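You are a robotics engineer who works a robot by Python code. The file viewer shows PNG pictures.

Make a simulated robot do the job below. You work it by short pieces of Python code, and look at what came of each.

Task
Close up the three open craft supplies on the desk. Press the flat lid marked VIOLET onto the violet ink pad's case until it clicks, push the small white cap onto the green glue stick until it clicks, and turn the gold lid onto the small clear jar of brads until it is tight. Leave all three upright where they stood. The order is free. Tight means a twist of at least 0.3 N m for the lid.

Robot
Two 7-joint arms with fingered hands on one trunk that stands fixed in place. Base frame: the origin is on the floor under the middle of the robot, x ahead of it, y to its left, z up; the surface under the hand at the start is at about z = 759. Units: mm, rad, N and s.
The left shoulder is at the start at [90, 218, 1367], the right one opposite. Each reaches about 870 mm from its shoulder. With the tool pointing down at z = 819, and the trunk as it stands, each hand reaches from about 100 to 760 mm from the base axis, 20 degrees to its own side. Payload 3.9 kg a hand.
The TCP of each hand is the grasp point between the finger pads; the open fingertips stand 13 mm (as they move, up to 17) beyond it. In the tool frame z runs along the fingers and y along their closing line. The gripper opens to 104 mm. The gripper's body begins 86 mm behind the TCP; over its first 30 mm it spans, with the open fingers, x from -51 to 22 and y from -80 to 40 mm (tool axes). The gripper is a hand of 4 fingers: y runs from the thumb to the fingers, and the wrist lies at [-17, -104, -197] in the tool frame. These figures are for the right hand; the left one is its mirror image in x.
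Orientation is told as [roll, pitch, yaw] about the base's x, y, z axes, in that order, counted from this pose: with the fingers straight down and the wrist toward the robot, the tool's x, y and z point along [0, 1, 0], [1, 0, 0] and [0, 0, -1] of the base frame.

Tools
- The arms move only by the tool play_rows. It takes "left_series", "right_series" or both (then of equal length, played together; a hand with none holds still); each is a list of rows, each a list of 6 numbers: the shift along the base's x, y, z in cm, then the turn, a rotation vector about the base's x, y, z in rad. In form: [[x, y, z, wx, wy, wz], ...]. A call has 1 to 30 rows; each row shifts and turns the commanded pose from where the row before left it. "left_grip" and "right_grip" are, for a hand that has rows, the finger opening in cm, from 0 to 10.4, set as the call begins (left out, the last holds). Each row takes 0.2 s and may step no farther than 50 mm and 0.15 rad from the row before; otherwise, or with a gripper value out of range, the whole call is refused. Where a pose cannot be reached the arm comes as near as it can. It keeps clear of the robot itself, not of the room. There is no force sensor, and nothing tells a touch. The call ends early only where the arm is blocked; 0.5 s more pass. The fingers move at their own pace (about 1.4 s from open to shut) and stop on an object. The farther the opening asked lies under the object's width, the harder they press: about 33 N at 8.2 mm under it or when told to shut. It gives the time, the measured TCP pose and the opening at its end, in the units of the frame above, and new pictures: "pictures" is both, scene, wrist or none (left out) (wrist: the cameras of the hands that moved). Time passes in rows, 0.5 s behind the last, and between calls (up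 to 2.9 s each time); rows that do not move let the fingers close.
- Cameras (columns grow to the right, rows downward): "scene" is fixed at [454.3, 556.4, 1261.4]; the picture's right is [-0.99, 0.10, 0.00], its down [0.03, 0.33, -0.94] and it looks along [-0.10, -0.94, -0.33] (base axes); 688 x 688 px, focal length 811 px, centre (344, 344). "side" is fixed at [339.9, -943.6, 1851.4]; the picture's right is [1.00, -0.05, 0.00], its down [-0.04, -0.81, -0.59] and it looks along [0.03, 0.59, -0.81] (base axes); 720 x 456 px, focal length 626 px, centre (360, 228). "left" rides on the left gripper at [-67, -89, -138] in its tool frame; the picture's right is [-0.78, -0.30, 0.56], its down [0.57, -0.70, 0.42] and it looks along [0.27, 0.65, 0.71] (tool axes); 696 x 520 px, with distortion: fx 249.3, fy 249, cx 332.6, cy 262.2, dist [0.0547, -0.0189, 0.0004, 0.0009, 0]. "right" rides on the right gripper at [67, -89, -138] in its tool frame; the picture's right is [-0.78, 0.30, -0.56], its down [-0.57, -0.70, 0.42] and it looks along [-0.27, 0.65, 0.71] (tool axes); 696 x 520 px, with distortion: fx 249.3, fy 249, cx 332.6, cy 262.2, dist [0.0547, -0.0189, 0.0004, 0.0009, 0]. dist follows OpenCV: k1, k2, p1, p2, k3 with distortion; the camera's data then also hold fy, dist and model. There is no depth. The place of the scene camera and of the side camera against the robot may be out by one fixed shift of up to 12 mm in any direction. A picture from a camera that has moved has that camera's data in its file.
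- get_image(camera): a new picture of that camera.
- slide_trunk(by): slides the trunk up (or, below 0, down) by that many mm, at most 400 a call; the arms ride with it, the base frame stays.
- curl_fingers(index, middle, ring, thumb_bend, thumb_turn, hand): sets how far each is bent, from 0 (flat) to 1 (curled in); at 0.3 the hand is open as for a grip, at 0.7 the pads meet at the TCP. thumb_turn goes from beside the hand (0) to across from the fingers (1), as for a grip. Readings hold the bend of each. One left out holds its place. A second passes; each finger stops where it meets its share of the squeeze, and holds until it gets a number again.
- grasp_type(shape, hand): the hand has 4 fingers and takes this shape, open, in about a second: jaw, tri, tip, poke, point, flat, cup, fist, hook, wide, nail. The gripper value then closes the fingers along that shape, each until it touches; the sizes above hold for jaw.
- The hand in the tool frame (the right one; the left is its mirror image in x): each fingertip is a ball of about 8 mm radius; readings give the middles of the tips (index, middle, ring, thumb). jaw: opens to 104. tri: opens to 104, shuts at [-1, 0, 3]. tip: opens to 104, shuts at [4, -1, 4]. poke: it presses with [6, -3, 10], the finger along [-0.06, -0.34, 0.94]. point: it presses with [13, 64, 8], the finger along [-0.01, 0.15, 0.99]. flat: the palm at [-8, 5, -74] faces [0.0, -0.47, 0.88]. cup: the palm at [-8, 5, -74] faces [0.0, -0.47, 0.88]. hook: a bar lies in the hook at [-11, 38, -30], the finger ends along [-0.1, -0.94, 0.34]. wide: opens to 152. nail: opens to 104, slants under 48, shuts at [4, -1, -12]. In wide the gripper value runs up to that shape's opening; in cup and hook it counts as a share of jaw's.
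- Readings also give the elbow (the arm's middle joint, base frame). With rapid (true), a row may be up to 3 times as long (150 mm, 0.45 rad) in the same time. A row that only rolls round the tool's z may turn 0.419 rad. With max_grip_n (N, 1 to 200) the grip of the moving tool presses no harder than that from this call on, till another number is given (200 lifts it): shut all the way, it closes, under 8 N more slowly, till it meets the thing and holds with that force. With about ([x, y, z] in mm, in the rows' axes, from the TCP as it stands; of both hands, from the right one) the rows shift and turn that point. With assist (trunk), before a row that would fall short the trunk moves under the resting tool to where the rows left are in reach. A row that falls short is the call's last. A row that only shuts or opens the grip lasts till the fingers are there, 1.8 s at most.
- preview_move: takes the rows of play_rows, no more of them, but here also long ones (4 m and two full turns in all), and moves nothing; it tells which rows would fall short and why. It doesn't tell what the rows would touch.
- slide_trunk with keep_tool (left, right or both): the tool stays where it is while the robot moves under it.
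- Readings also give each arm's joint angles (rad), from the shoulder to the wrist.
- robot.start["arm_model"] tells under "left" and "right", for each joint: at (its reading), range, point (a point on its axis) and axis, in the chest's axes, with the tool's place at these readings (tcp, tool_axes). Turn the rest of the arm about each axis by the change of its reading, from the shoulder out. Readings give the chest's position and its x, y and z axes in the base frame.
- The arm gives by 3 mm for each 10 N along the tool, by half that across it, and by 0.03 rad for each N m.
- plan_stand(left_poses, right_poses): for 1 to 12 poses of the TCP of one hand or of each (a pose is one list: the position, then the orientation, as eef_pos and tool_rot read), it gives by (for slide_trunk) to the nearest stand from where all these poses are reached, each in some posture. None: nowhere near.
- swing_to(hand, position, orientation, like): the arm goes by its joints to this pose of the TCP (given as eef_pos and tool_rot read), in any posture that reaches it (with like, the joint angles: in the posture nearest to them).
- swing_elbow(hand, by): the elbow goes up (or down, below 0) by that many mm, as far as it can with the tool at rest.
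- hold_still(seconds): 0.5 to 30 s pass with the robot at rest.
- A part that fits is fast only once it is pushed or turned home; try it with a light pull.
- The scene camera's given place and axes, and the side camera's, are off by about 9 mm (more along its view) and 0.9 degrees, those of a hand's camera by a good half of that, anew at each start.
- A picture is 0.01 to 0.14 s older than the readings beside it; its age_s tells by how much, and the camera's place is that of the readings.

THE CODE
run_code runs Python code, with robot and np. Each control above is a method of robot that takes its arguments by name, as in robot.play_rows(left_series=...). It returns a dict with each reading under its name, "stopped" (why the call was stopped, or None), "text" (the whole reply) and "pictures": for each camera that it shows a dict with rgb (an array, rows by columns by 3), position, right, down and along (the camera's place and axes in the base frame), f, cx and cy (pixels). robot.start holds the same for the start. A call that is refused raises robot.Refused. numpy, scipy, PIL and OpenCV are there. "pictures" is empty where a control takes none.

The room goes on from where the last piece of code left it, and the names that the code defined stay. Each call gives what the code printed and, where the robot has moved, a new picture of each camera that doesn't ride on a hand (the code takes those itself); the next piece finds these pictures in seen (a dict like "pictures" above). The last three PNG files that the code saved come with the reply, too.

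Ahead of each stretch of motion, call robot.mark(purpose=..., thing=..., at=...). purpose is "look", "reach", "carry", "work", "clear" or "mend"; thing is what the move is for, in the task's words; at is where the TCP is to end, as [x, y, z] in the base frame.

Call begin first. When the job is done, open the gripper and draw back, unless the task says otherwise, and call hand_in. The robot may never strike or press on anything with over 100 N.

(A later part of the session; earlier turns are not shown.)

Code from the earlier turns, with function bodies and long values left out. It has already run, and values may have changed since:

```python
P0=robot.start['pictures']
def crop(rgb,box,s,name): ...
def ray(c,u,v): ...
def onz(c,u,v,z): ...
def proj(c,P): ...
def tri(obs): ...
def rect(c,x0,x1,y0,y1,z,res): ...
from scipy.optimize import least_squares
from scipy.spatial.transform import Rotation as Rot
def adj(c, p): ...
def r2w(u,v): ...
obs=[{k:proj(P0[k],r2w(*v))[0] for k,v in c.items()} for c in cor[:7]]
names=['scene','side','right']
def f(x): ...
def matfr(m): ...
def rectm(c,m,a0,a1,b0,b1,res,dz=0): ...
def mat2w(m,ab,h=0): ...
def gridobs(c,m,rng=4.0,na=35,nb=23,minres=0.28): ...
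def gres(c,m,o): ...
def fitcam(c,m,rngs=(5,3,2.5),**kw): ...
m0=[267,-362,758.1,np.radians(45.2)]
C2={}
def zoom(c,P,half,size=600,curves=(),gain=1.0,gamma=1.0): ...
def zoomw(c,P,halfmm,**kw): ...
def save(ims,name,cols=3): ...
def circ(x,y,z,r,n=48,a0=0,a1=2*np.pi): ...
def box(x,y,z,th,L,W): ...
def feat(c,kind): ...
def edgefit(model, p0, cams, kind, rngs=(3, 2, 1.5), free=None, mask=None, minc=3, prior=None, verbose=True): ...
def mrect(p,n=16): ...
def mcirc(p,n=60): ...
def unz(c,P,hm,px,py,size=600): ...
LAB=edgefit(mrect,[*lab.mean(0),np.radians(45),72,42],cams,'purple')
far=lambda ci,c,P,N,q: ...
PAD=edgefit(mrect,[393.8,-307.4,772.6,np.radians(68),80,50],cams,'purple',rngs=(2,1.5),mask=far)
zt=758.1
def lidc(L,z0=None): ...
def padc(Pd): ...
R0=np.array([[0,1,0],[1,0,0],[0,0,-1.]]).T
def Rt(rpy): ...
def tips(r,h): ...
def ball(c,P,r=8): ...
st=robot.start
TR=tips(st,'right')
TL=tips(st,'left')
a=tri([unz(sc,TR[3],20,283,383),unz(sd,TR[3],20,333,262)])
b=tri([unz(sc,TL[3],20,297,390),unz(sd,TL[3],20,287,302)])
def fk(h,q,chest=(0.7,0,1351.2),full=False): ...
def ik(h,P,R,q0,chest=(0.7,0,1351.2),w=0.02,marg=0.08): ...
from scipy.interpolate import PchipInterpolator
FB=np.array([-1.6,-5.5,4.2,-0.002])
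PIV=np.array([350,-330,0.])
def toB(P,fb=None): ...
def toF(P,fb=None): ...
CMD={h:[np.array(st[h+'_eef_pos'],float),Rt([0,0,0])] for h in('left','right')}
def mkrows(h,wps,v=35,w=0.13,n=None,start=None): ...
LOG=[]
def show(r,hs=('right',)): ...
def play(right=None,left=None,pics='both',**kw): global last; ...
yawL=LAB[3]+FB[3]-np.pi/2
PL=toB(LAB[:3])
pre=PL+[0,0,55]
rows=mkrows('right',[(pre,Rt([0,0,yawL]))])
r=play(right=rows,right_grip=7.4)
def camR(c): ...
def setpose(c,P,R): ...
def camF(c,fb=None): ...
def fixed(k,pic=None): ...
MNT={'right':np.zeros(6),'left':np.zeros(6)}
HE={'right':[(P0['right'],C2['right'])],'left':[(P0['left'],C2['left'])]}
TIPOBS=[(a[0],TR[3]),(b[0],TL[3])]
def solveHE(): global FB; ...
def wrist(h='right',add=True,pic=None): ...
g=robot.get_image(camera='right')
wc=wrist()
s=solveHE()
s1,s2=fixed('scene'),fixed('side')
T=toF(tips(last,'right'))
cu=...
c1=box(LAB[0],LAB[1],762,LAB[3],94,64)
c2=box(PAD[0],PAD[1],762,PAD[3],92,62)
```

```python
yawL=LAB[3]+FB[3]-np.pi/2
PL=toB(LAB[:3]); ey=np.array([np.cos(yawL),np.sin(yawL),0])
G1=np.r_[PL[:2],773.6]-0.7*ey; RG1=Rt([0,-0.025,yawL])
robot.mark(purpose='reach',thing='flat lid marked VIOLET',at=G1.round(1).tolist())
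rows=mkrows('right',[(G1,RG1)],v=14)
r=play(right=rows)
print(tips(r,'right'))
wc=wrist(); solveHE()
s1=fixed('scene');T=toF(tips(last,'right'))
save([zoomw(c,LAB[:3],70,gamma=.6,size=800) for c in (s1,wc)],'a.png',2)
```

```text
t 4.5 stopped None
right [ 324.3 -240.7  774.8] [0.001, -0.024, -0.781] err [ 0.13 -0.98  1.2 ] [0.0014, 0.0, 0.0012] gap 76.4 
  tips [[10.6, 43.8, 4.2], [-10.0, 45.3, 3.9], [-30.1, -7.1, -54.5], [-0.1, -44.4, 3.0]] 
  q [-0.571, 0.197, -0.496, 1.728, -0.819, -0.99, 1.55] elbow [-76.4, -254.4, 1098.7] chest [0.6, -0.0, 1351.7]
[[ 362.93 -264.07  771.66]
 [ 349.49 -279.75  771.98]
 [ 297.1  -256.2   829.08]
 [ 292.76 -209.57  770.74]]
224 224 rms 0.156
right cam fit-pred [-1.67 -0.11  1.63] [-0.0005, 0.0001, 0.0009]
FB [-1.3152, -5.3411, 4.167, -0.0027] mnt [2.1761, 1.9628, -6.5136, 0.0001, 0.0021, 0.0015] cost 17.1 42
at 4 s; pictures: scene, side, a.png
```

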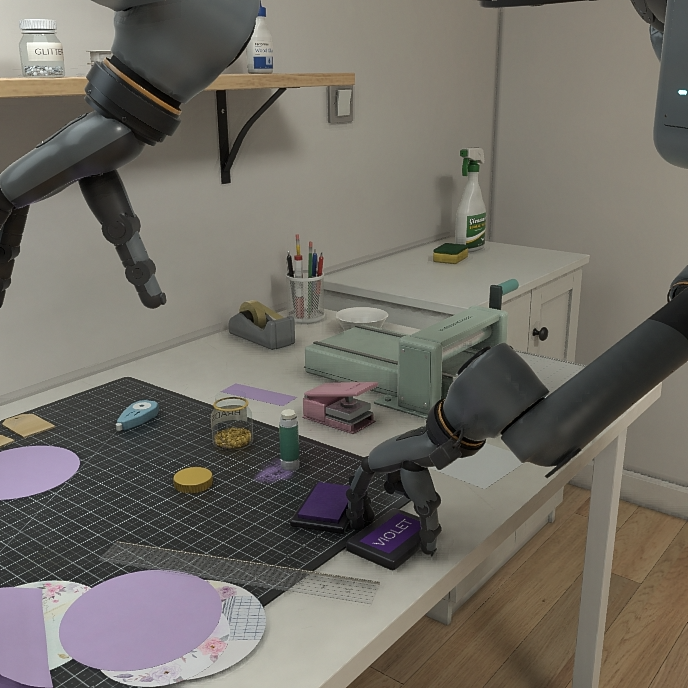

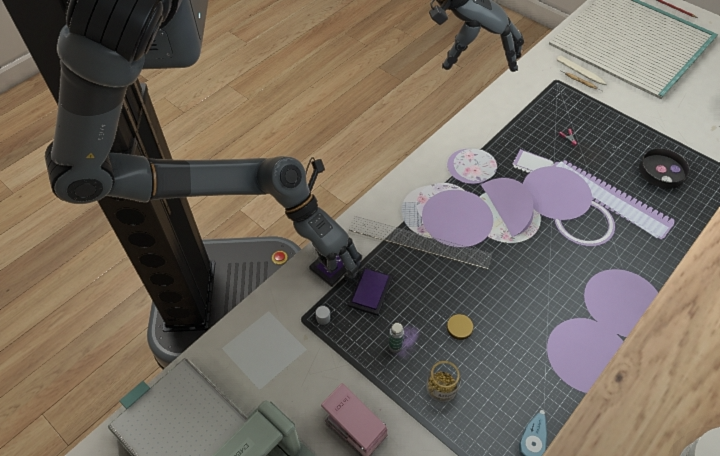

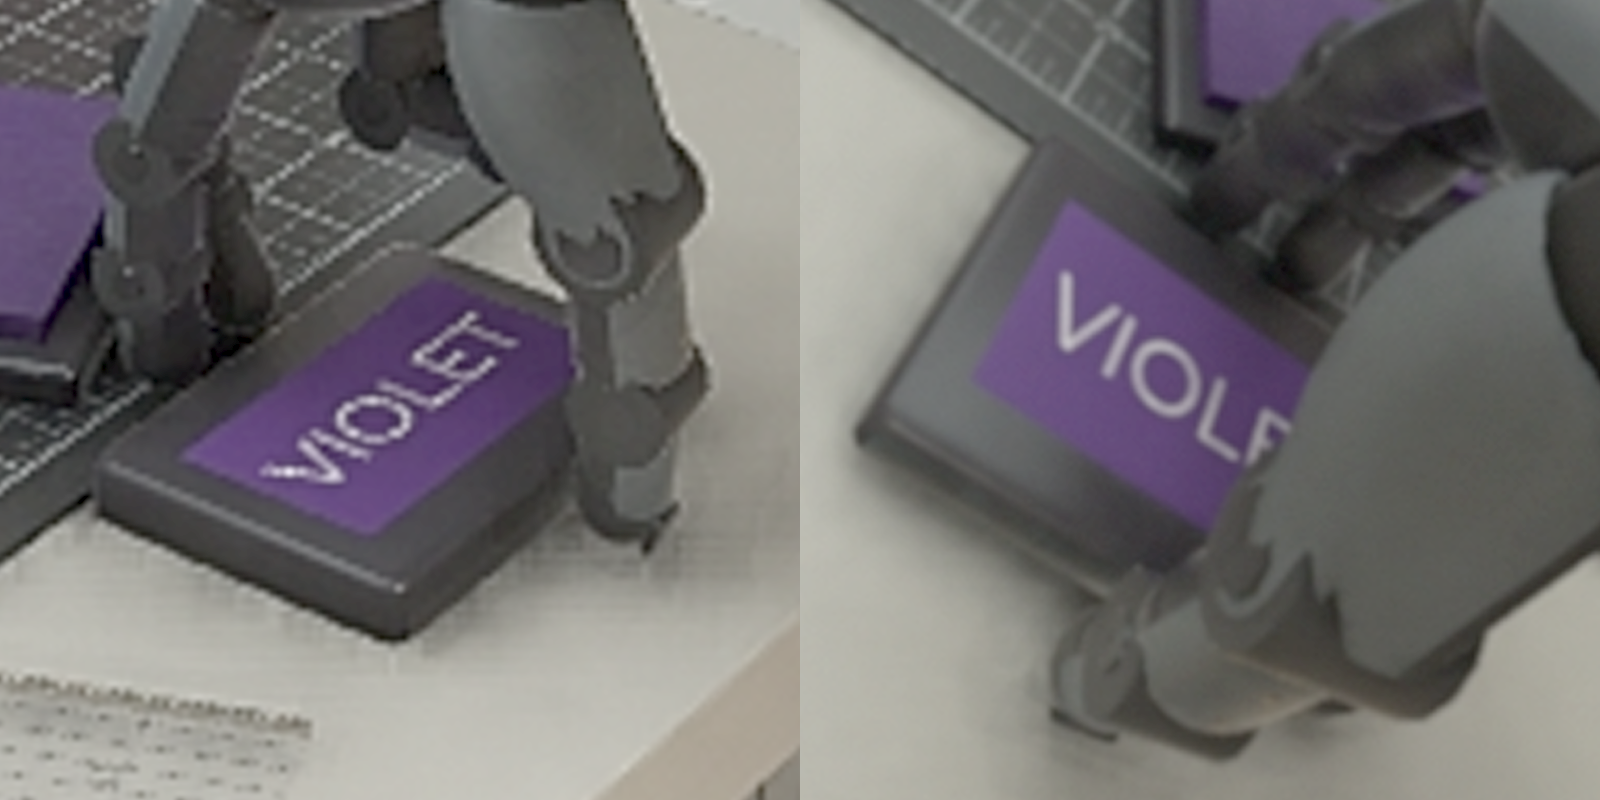

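```python
HE['right'].pop(); solveHE()
g=robot.get_image(camera='right'); print({k:v for k,v in g.items() if k!='pictures'}); g=g['pictures']['right']; print(g['age_s'],g['position'],last['pictures']['right']['position'],last['pictures']['right']['age_s'])
wc=wrist(pic=g); solveHE()
def camtool(h):
    g,_=HE[h][0]; r=st
    c=adj(g,MNT[h]); R=Rt(r[h+'_tool_rot']); P=np.array(r[h+'_eef_pos'])
    return R.T@(c['position']-P),R.T@camR(c)
print(camtool('right')[0])
R=Rt(last['right_tool_rot']); gg=last['pictures']['right']; print(R.T@(gg['position']-last['right_eef_pos']), Rt(st['right_tool_rot']).T@(P0['right']['position']-st['right_eef_pos']))
def toolfromcam(c,h='right'):
    p,Rc=camtool(h); RF=camR(c)@Rc.T; PF=c['position']-RF@p
    RB=Rot.from_rotvec([0,0,FB[3]]).as_matrix()@RF
    return toB(PF),RB
def rpy(R): return Rot.from_matrix(R@R0.T).as_euler('xyz')
P,R=toolfromcam(wc); print(P,rpy(R).round(4).tolist(),CMD['right'][0])
print(P+np.array(last['right_fingertips'])@R.T)
```

```text
FB [-1.5111, -4.9831, 4.1468, -0.0026] mnt [1.4079, 1.8542, -6.2523, -0.0, 0.0021, 0.0017] cost 8.5 36
{'stopped': None, 'text': 'taken', 'taken': ''}
0.018 [ 307.5 -128.8  908.2] [ 307.5 -128.8  908.2] 0.018
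225 225 rms 0.152
right cam fit-pred [-1.66 -0.12  1.58] [-0.0006, -0.0001, 0.0009]
FB [-1.3141, -5.3377, 4.167, -0.0027] mnt [2.1658, 1.9659, -6.5, 0.0002, 0.0021, 0.0015] cost 16.8 42
[  65.9   -93.05 -143.13]
[  67.78  -87.48 -135.47] [  66.98  -88.1  -138.11]
[ 324.78 -240.57  773.2 ] [0.0033, -0.0253, -0.7805] [ 324.17 -239.72  773.6 ]
[[ 363.43 -263.91  770.15]
 [ 350.   -279.6   770.42]
 [ 297.45 -256.12  827.4 ]
 [ 293.23 -209.46  769.08]]
at 4 s; pictures: none, as the robot has not moved
```

```python
HR={'right':[(st,C2['right'],P0['right'])],'left':[(st,C2['left'],P0['left'])]}
HR['right']+=[(LOG[0],HE['right'][1][1],HE['right'][1][0]),(LOG[1],HE['right'][2][1],HE['right'][2][0])]
NOM={}
for h,sx in(('right',1),('left',-1)):
    NOM[h]=(np.array([67.*sx,-89,-138]),Rt(st[h+'_tool_rot']).T@camR(P0[h]))
def mount(h,mt=None):
    mt=MNT[h] if mt is None else mt; p,R=NOM[h]
    return p+R@mt[:3],R@Rot.from_rotvec(mt[3:]).as_matrix()
def camtool(h): return mount(h)
def predcam(r,h,mt=None,fb=None):
    p,Rc=mount(h,mt); R=Rt(r[h+'_tool_rot'])
    return camF(setpose(P0[h],np.array(r[h+'_eef_pos'])+R@p,R@Rc),fb)
def solveHE():
    global FB
    def f(x):
        fb=x[:4]; r=[]
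        for i,h in enumerate(('right','left')):
            mt=x[4+6*i:10+6*i]; r+=list(mt/[4,4,4,.007,.007,.007])
            for rd,fit,given in HR[h]:
                for c,sp in((predcam(rd,h,mt,fb),.7),(camF(adj(given,mt),fb),.9)):
                    r+=list((c['position']-fit['position'])/sp)+list(Rot.from_matrix(camR(c)@camR(fit).T).as_rotvec()/0.0025)
        for pf,pb in TIPOBS: r+=list((toB(pf,fb)-pb)/0.8)
        return np.array(r)
    s=least_squares(f,np.r_[FB,MNT['right'],MNT['left']],x_scale='jac')
    FB=s.x[:4].copy(); MNT['right']=s.x[4:10].copy(); MNT['left']=s.x[10:].copy()
    print('FB',FB.round(4).tolist(),'mnt',MNT['right'].round(4).tolist(),'cost',round(s.cost,1),len(s.fun))
    return s
def wrist(h='right',add=True,rd=None):
    rd=last if rd is None else rd
    g=robot.get_image(camera=h)['pictures'][h]
    c0=predcam(rd,h); c0['rgb']=g['rgb']; c,o=fitcam(c0,m0,rngs=(4,3,2.5))
    if add: HR[h].append((rd,c,g)); solveHE()
    P,R=toolfromcam(c,h); print(h,'tool by cam',P,rpy(R).round(4).tolist(),'minus cmd',P-CMD[h][0],Rot.from_matrix(R@CMD[h][1].T).as_rotvec().round(4).tolist())
    return c
solveHE()
Z=[[0]*6]
r=play(right=Z,right_grip=0,max_grip_n=14)
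wc=wrist()
s1=fixed('scene')
save([zoomw(c,LAB[:3],70,gamma=.6,size=800,curves=[box(*LAB)]) for c in (s1,wc)],'a.png',2)
```

```text
FB [-1.4187, -5.1357, 4.1644, -0.0027] mnt [1.9113, 1.5546, -5.9282, 0.0004, 0.0016, 0.0019] cost 16.8 66
t 5.8 stopped None
right [ 324.4 -240.6  774.9] [0.001, -0.024, -0.781] err [ 0.23 -0.88  1.3 ] [0.0014, 0.0, 0.0012] gap 67.1 
  tips [[9.9, 36.6, 3.9], [-10.9, 38.0, 4.1], [-30.1, -7.1, -54.5], [0.2, -43.2, 3.4]] 
  q [-0.569, 0.197, -0.496, 1.728, -0.819, -0.99, 1.55] elbow [-76.4, -254.4, 1098.7] chest [0.6, 0.1, 1351.7]
217 217 rms 0.155
FB [-1.389, -5.2269, 4.1736, -0.0028] mnt [1.9925, 1.7273, -5.88, 0.0006, 0.0017, 0.0019] cost 21.4 78
right tool by cam [ 324.71 -240.77  773.79] [0.002, -0.0252, -0.7805] minus cmd [ 0.54 -1.05  0.19] [0.0012, -0.0016, 0.0017]
at 6 s; pictures: scene, side, a.png
```

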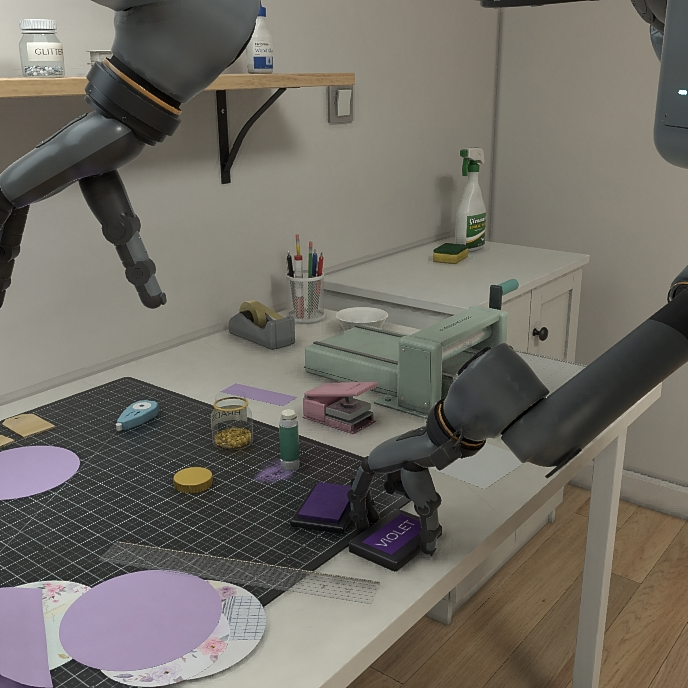

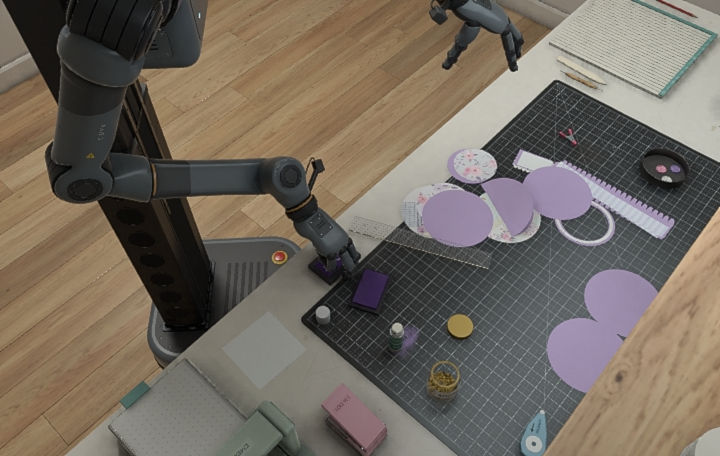

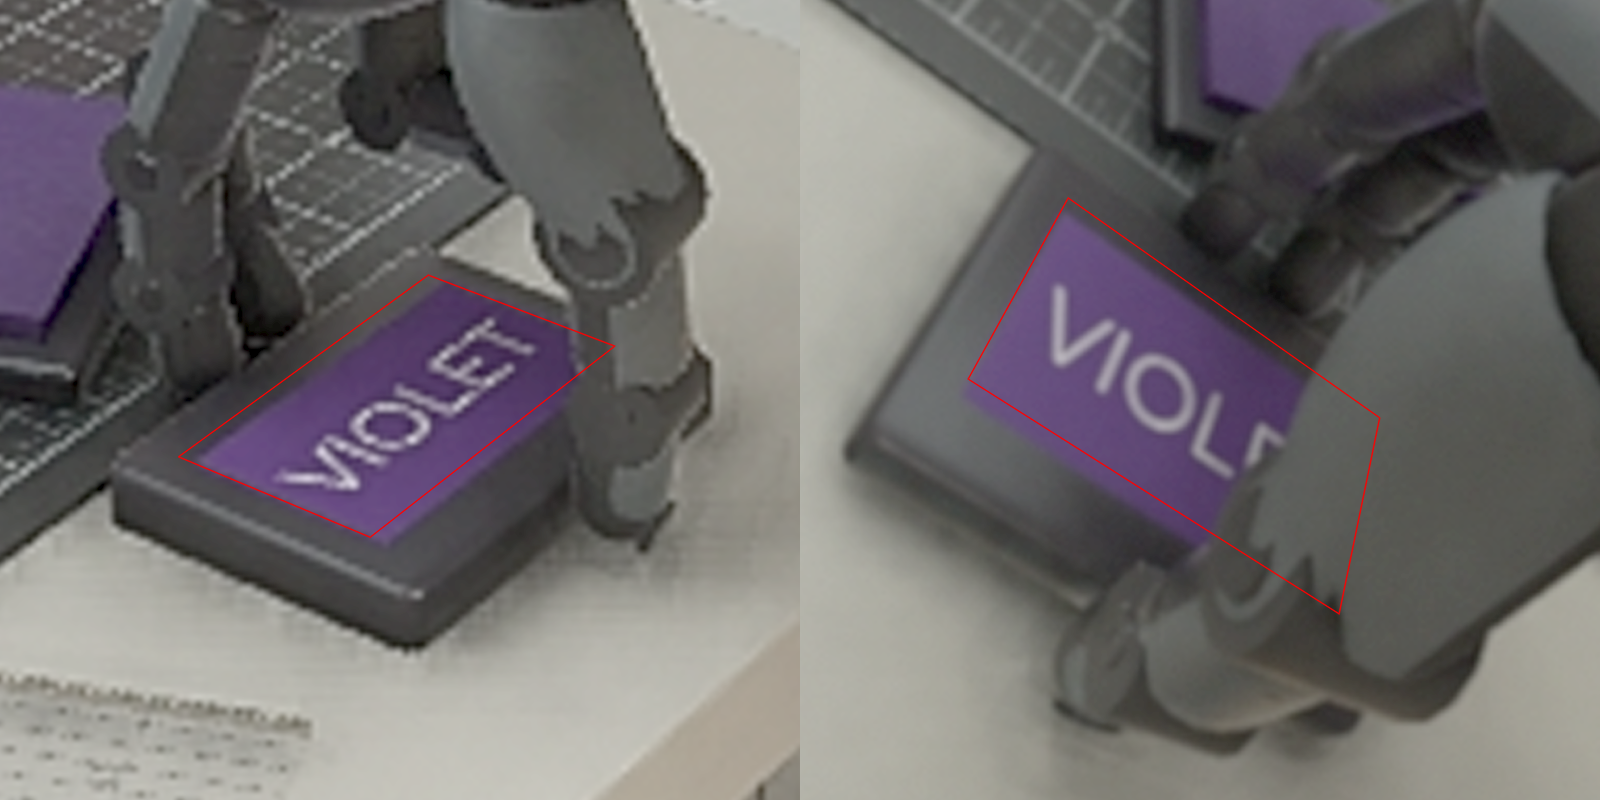

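```python
def fitlabel(p0,cams,rngs=(6,4,2,1.5)):
    p=np.r_[p0[:4],75.0,40.0,p0[6:8] if len(p0)>6 else [0,0]]
    return edgefit(lambda p:mrect(p,30),p,cams,'purple',rngs=rngs,free=[0,1,2,3,6,7],minc=5)
def labR(p): return Rot.from_rotvec([p[6],p[7],0]).as_matrix()@Rot.from_rotvec([0,0,p[3]]).as_matrix()
s2=fixed('side')
L1=fitlabel(LAB+[-2.5,2.5,0,0,0,0],[s1,wc])
RzB=lambda:Rot.from_rotvec([0,0,FB[3]]).as_matrix()
def inhand(Pobj_F,Robj_F,c,h='right'):
    P,R=toolfromcam(c,h); return R.T@(toB(Pobj_F)-P),R.T@RzB()@Robj_F
pL,RL=inhand(L1[:3],labR(L1),wc); print(pL)
def toolfor(Pobj_F,Robj_F,p,Rr):
    R=RzB()@Robj_F@Rr.T; return toB(Pobj_F)-R@p,R
Rpad=Rot.from_rotvec([0,0,PAD[3]]).as_matrix()
Ph,Rh=toolfor([PAD[0],PAD[1],PAD[2]+12+6],Rpad,pL,RL); print(Ph,rpy(Rh))
Pc,Rc_=CMD['right']
robot.mark(purpose='carry',thing='flat lid marked VIOLET',at=Ph.round(1).tolist())
mid=Rot.from_rotvec(0.5*Rot.from_matrix(Rh@Rc_.T).as_rotvec()).as_matrix()@Rc_
rows=mkrows('right',[(Pc+[0,0,14],Rc_),(np.r_[Pc[:2]*.85+Ph[:2]*.15,Ph[2]+10],Rot.from_rotvec(0.15*Rot.from_matrix(Rh@Rc_.T).as_rotvec()).as_matrix()@Rc_),(np.r_[Pc[:2]*.1+Ph[:2]*.9,Ph[2]+10],Rh),(Ph,Rh)],v=18)
print(np.cumsum(rows,0)[:,:3]*10)
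r=play(right=rows)
wc=wrist(); s1=fixed('scene'); s2=fixed('side')
L2=fitlabel([PAD[0],PAD[1],PAD[2]+18,PAD[3]],[s1,wc]); print(PAD, inhand(L2[:3],labR(L2),wc)[0])
save([zoomw(c,PAD[:3]+[0,0,10],70,gamma=.6,curves=[box(*L2[:6])]) for c in (s1,s2,wc)],'a.png')
```

```text
fit [323.463, -233.136, 767.049, 0.785, 75.0, 40.0, -0.007, -0.007] n [107, 73] med 0.12
[ 0.09 -3.49  2.48]
[ 395.13 -314.51  797.69] [ 0.   -0.01 -0.38]
[[  0.     0.     6.56]
 [  0.06  -0.06  15.3 ]
 [  4.18  -4.41  27.8 ]
 [ 11.98 -12.63  34.09]
 [ 24.02 -25.32  34.09]
 [ 39.39 -41.52  34.09]
 [ 53.58 -56.48  34.09]
 [ 63.19 -66.62  34.09]
 [ 68.21 -71.91  30.02]
 [ 70.96 -74.8   24.09]]
t 8.2 stopped None
right [ 395.5 -314.6  798.4] [-0.002, -0.011, -0.387] err [ 0.37 -0.09  0.71] [-0.0023, 0.0052, -0.0022] gap 60.8 
  tips [[10.2, 36.4, 3.1], [-10.9, 36.4, 3.7], [-30.1, -5.1, -64.0], [-0.2, -41.9, 3.1]] 
  q [-0.424, 0.511, -0.408, 1.792, -0.323, -0.794, 1.103] elbow [-30.7, -348.5, 1110.8] chest [0.9, -0.2, 1351.3]
269 267 rms 0.113
FB [-1.4321, -5.2616, 4.1769, -0.0029] mnt [1.9373, 1.7483, -5.7048, 0.0006, 0.0016, 0.0018] cost 23.2 90
right tool by cam [ 395.78 -314.7   797.54] [-0.0017, -0.0104, -0.3851] minus cmd [ 0.66 -0.19 -0.15] [-0.0017, 0.0057, -0.0003]
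fit [393.769, -307.865, 791.544, 1.18, 75.0, 40.0, 0.022, -0.009] n [120, 72] med 0.09
[ 393.29 -307.79  772.98    1.18   79.56   49.93] [ 0.07 -3.7   1.78]
at 8 s; pictures: scene, side, a.png
```

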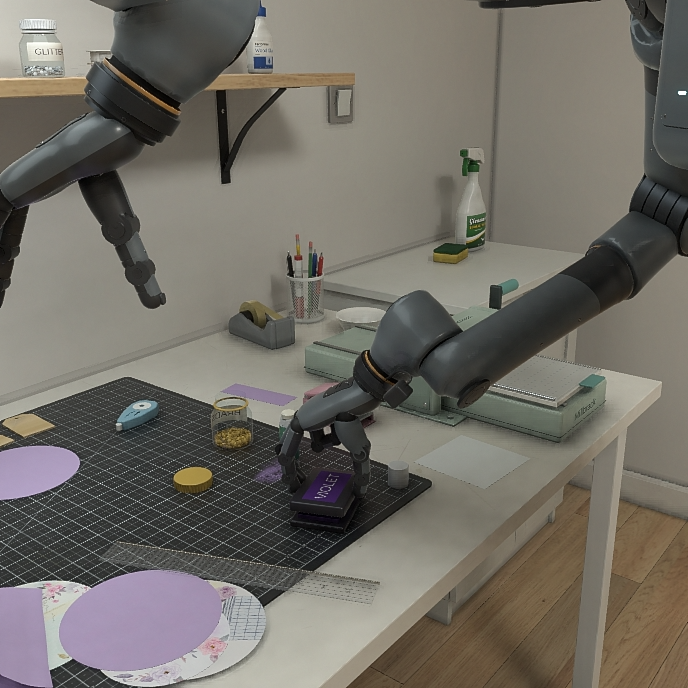

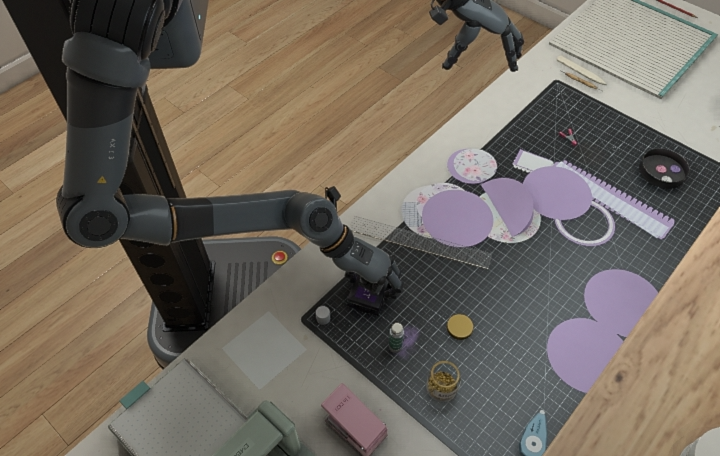

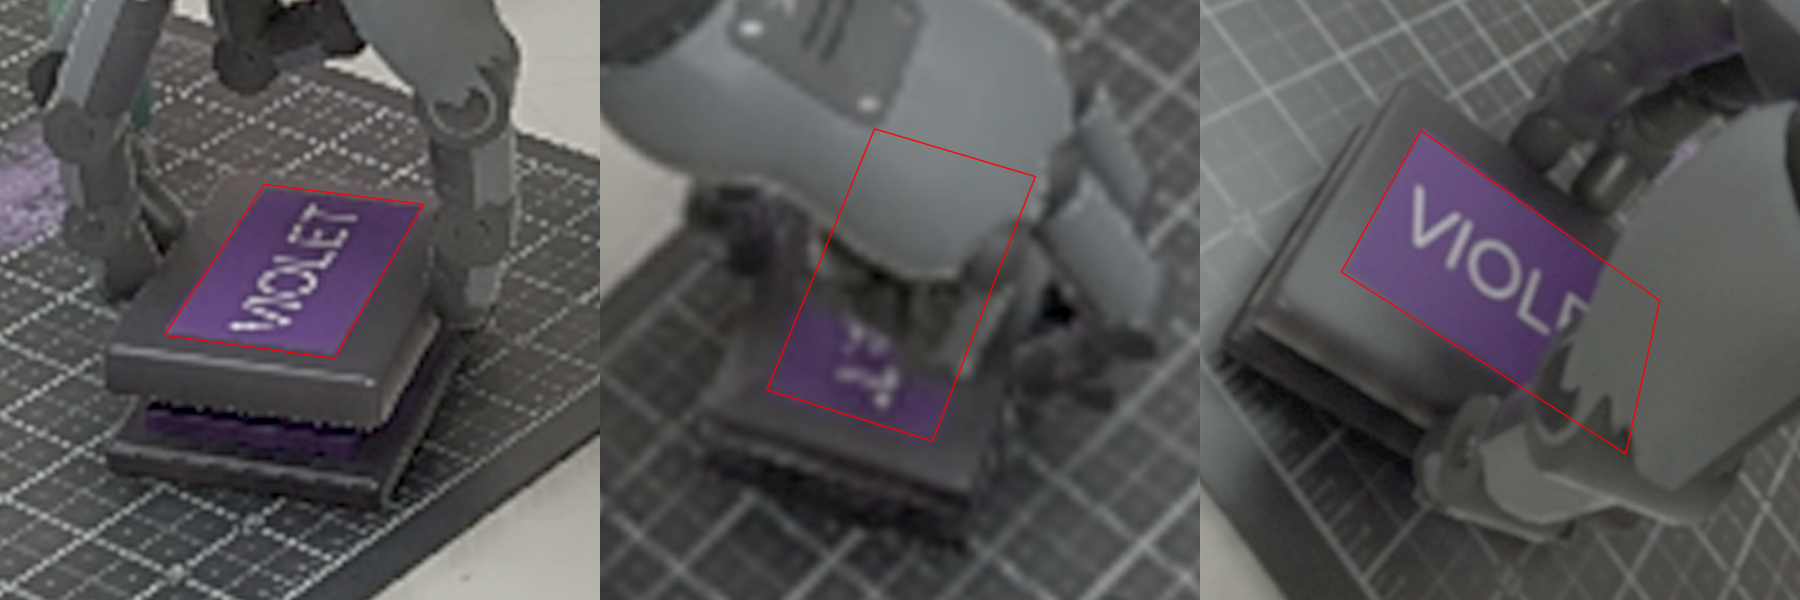

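```python
L2=fitlabel(L2,[s1,s2,wc],rngs=(2,1.5))
fitlabel(L2,[s1,s2],rngs=(2,1.5));fitlabel(L2,[wc],rngs=(2,1.5));fitlabel(L2,[s1],rngs=(2,1.5))
def movefor(Pnow,Rnow,Pto,Rto,c,h='right'):
    # new commanded pose that takes an object in the hand from its measured pose to the wanted one (frame F)
    D=RzB()@Rto@Rnow.T@RzB().T; P,R=toolfromcam(c,h)
    Pn=toB(Pto)+D@(P-toB(Pnow))
    return CMD[h][0]+(Pn-P),D@CMD[h][1]
Lm=L2.copy(); Lm[6:]*=0.8
Pn,Rn=movefor(L2[:3],labR(Lm),[PAD[0],PAD[1],779.0],Rpad,wc); print(Pn,rpy(Rn))
robot.mark(purpose='carry',thing='flat lid marked VIOLET',at=Pn.round(1).tolist())
rows=mkrows('right',[(Pn+[0,0,7],Rn),(Pn,Rn)],v=4)
r=play(right=rows,max_grip_n=25)
wc=wrist(add=False); s1=fixed('scene'); s2=fixed('side')
L3=fitlabel([PAD[0],PAD[1],780,PAD[3]],[s1,s2,wc]); print(inhand(L3[:3],labR(L3),wc)[0])
save([zoomw(c,PAD[:3],60,gamma=.6,curves=k) for k in ([],[box(*L3[:6]),box(PAD[0],PAD[1],zt,PAD[3],92,62)]) for c in (s1,s2,wc)],'a.png')
```

```text
fit [393.754, -307.869, 791.544, 1.179, 75.0, 40.0, 0.022, -0.009] n [120, 35, 72] med 0.09
fit [393.725, -307.909, 791.512, 1.178, 75.0, 40.0, 0.022, -0.006] n [120, 35] med 0.08
fit [393.687, -307.668, 791.796, 1.184, 75.0, 40.0, 0.032, -0.012] n [72] med 0.11
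fit [394.208, -302.486, 794.495, 1.181, 75.0, 40.0, 0.028, -0.002] n [120] med 0.08
[ 394.68 -314.39  785.15] [-0.02 -0.01 -0.38]
t 9.5 stopped None
right [ 393.8 -314.2  785.9] [-0.014, -0.015, -0.387] err [-0.88  0.19  0.75] [0.0027, -0.0011, -0.0042] gap 58.9 
  tips [[10.5, 35.3, 4.0], [-11.5, 34.9, 4.2], [-30.1, -5.1, -64.0], [-0.6, -41.0, 2.4]] 
  q [-0.41, 0.504, -0.426, 1.747, -0.361, -0.777, 1.138] elbow [-28.2, -347.3, 1105.9] chest [1.4, -0.7, 1351.5]
263 262 rms 0.115
right tool by cam [ 395.49 -314.14  785.54] [-0.0136, -0.0154, -0.3851] minus cmd [0.81 0.25 0.39] [0.0029, -0.0016, -0.0023]
fit [393.414, -307.843, 779.604, 1.191, 75.0, 40.0, -0.004, -0.002] n [120, 40, 72] med 0.12
[-0.43 -3.56  1.71]
at 9 s; pictures: scene, side, a.png
```

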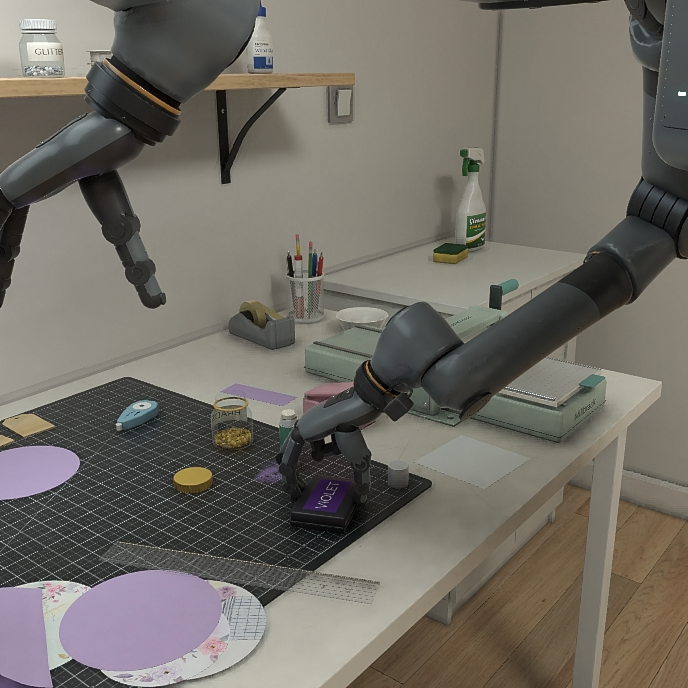

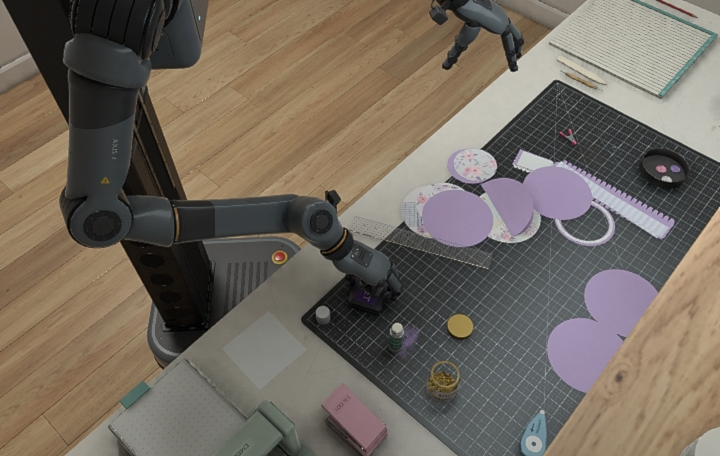

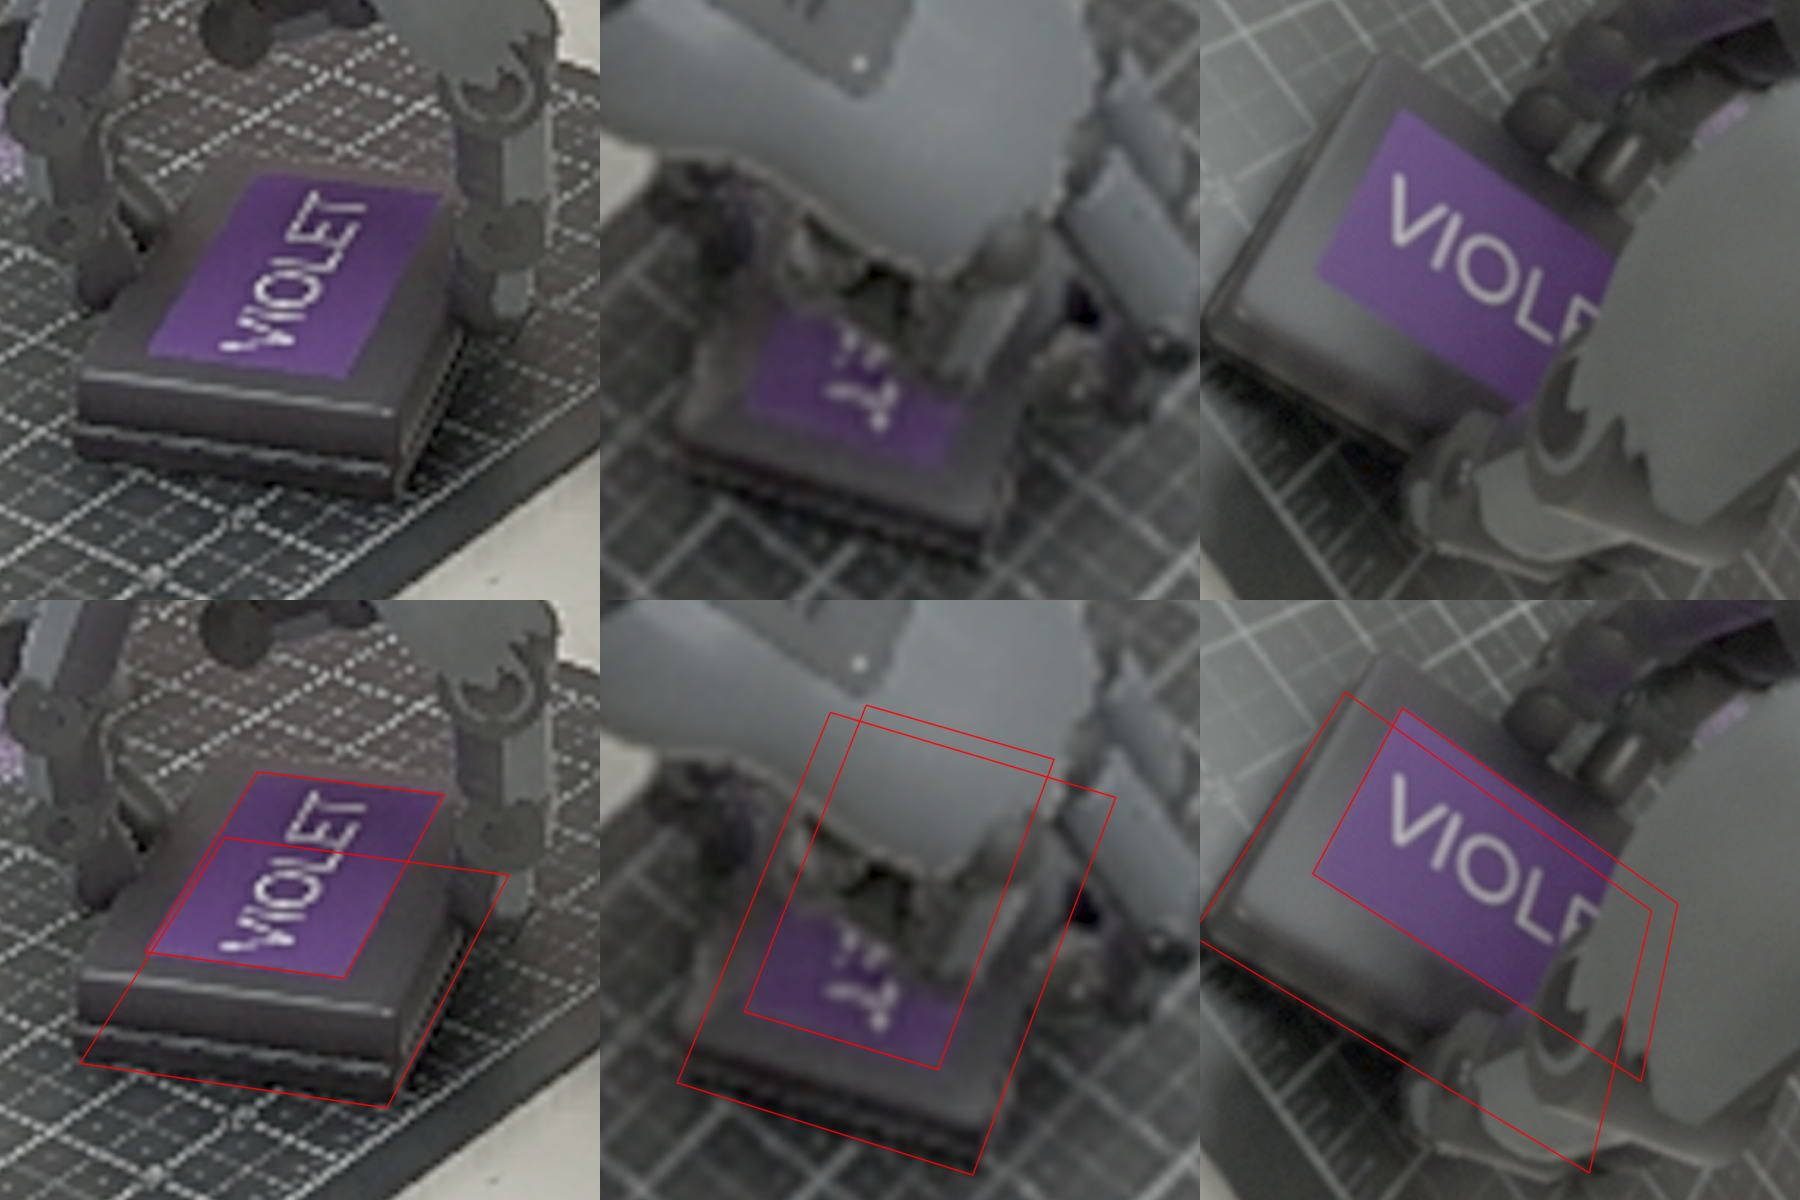

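```python
robot.mark(purpose='work',thing='flat lid marked VIOLET',at=(CMD['right'][0]-[0,0,7]).round(1).tolist())
rows=[[0,0,-.175,0,0,-.006]]+[[0,0,-.175,0,0,0]]*3
r=play(right=rows)
def chk(z):
    global wc,s1,s2,L3
    wc=wrist(add=False); s1=fixed('scene'); s2=fixed('side')
    L3=fitlabel([PAD[0],PAD[1],z,PAD[3]],[s1,s2,wc]); print(inhand(L3[:3],labR(L3),wc)[0])
    save([zoomw(c,PAD[:3],60,gamma=.6,curves=k) for k in ([],[box(*L3[:6]),box(PAD[0],PAD[1],zt,PAD[3],92,62)]) for c in (s1,s2,wc)],'a.png')
chk(777)
```

```text
t 10.5 stopped None
right [ 394.1 -313.5  783. ] [-0.016, -0.022, -0.385] err [-0.58  0.89  4.85] [-0.0018, -0.0069, 0.0037] gap 56.2 
  tips [[10.5, 35.3, 4.0], [-11.5, 34.9, 4.2], [-30.1, -5.1, -64.0], [-0.6, -41.0, 2.4]] 
  q [-0.407, 0.497, -0.424, 1.731, -0.375, -0.764, 1.143] elbow [-27.8, -345.0, 1102.3] chest [-0.4, 0.8, 1351.0]
264 264 rms 0.123
right tool by cam [ 395.83 -313.97  783.63] [-0.0146, -0.0222, -0.3844] minus cmd [1.15 0.42 5.48] [-0.0006, -0.0076, 0.0043]
fit [393.792, -307.624, 779.014, 1.187, 75.0, 40.0, -0.006, -0.01] n [120, 39, 72] med 0.11
[-0.38 -3.53  0.37]
at 11 s; pictures: scene, side, a.png
```

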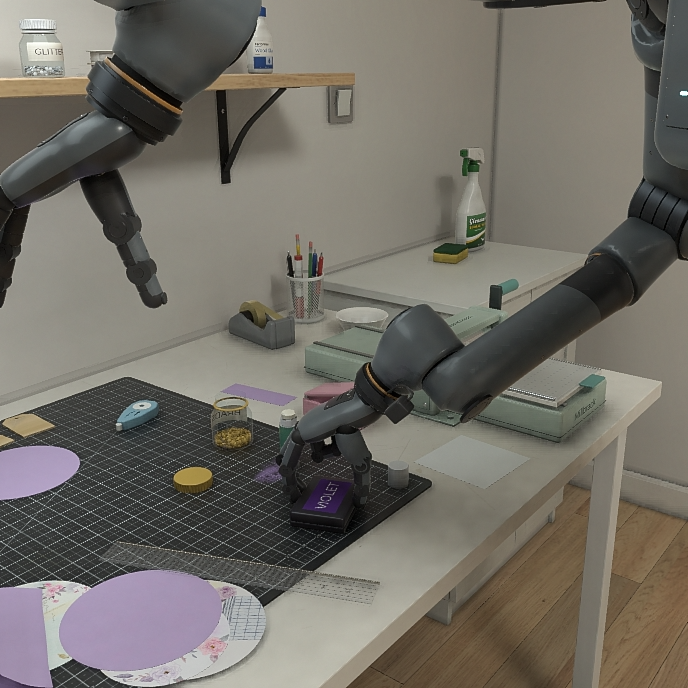

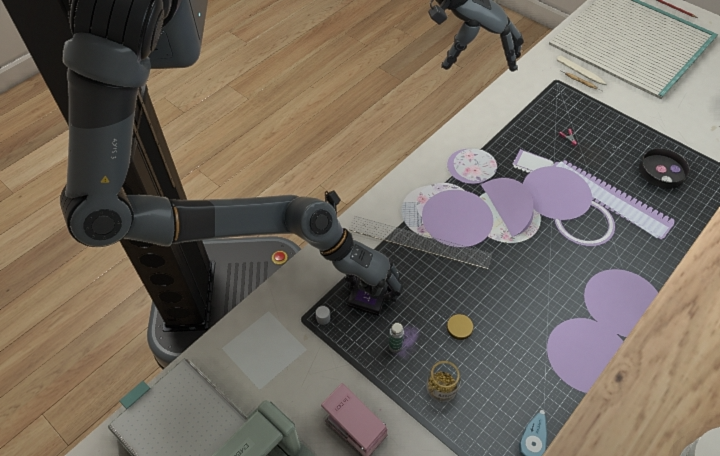

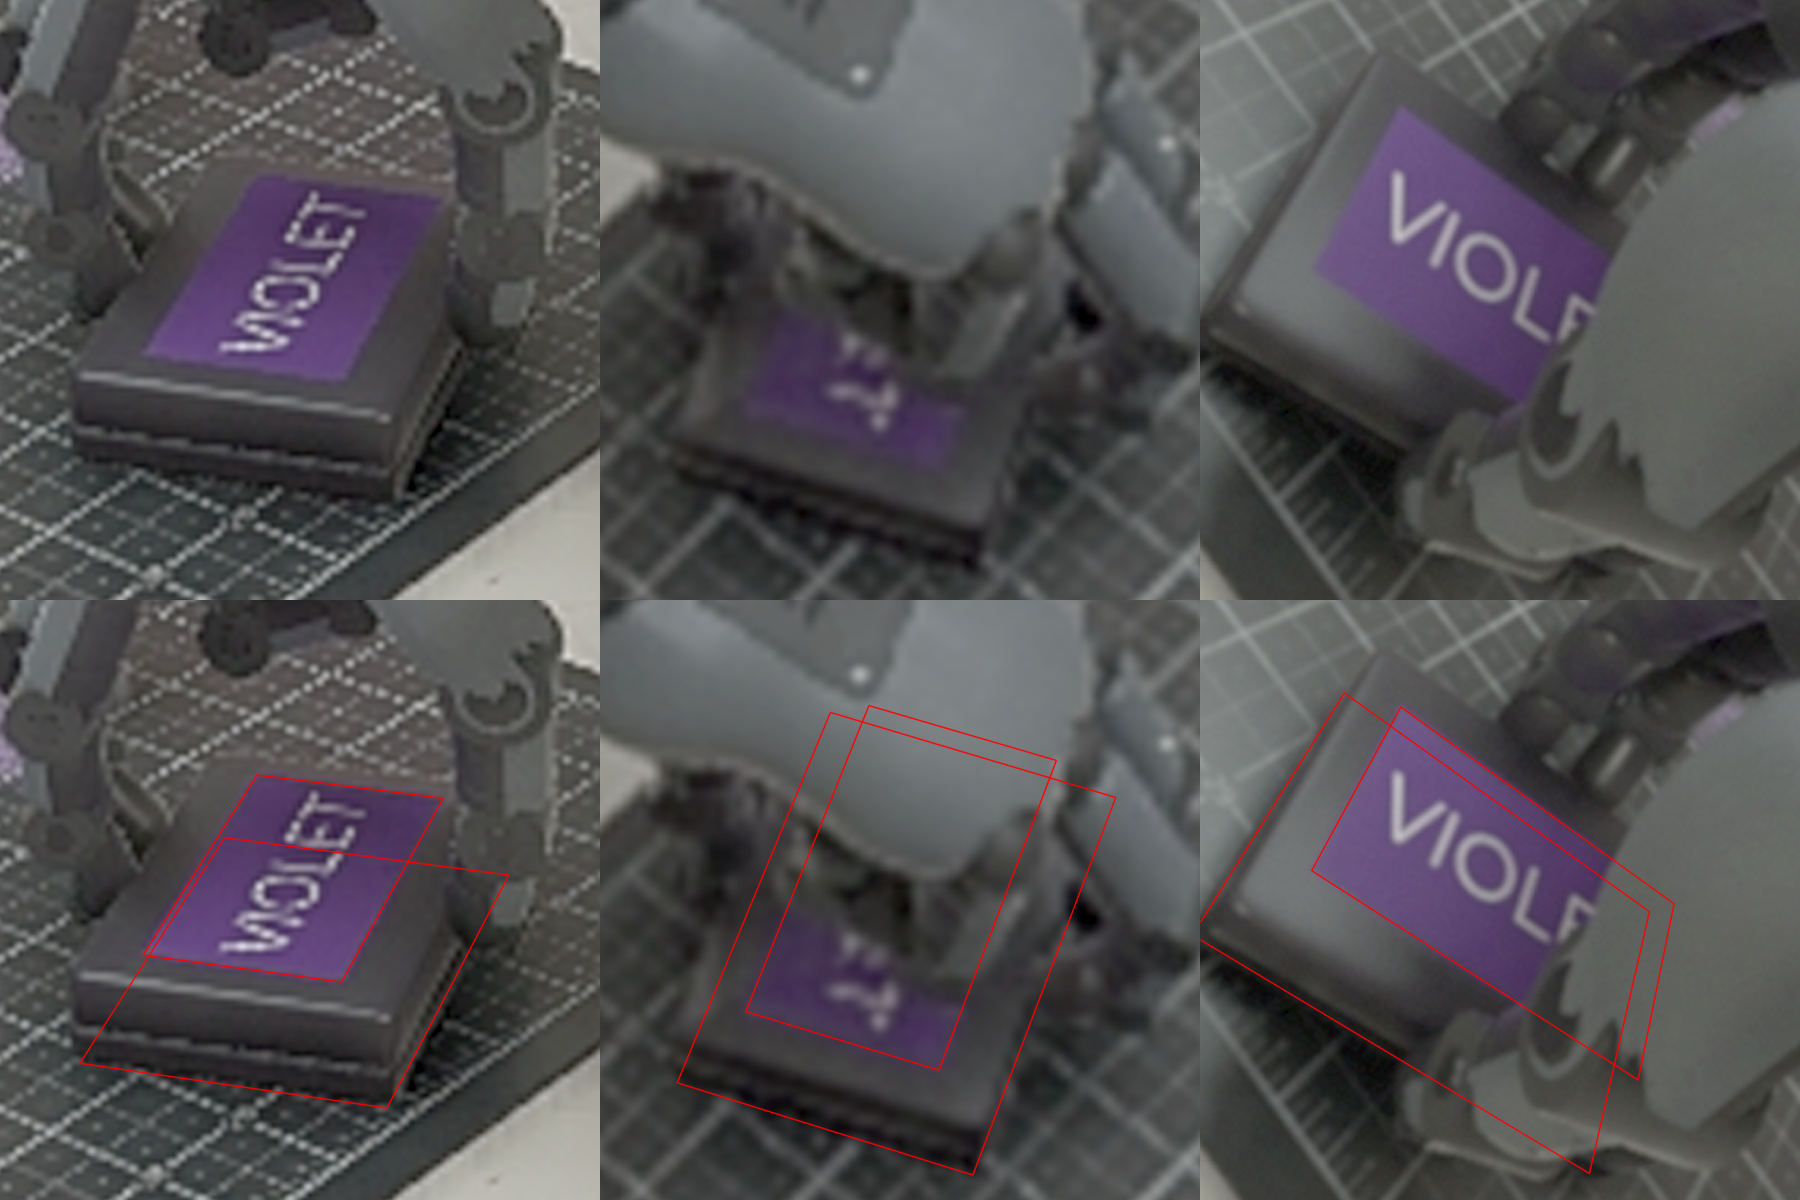

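```python
sA=s1
r=play(right=[[0,0,-.17,0,0,0]]*3,max_grip_n=33)
chk(778)
Pe=box(PAD[0],PAD[1],768,PAD[3],92,62); Pe=(Pe[0]+Pe[3])/2
save([zoomw(c,Pe,42,gamma=.55,size=800) for c in (sA,s1)],'b.png',2)
```

```text
t 11.4 stopped None
right [ 395.7 -314.8  782.6] [-0.014, -0.021, -0.384] err [ 1.02 -0.41  9.55] [0.0004, -0.0067, 0.0048] gap 54.2 
  tips [[10.8, 34.0, 3.7], [-10.6, 34.6, 2.9], [-30.1, -5.1, -64.0], [-1.1, -41.3, 2.5]] 
  q [-0.4, 0.496, -0.422, 1.723, -0.368, -0.759, 1.14] elbow [-22.4, -345.2, 1105.4] chest [-2.4, 2.0, 1351.3]
259 259 rms 0.115
right tool by cam [ 396.57 -314.18  782.55] [-0.013, -0.022, -0.3837] minus cmd [1.89 0.21 9.5 ] [0.0009, -0.008, 0.0051]
fit [393.862, -307.57, 779.003, 1.188, 75.0, 40.0, -0.005, -0.009] n [120, 37, 71] med 0.12
[-0.41 -4.22 -0.72]
at 11 s; pictures: scene, side, a.png, b.png
```

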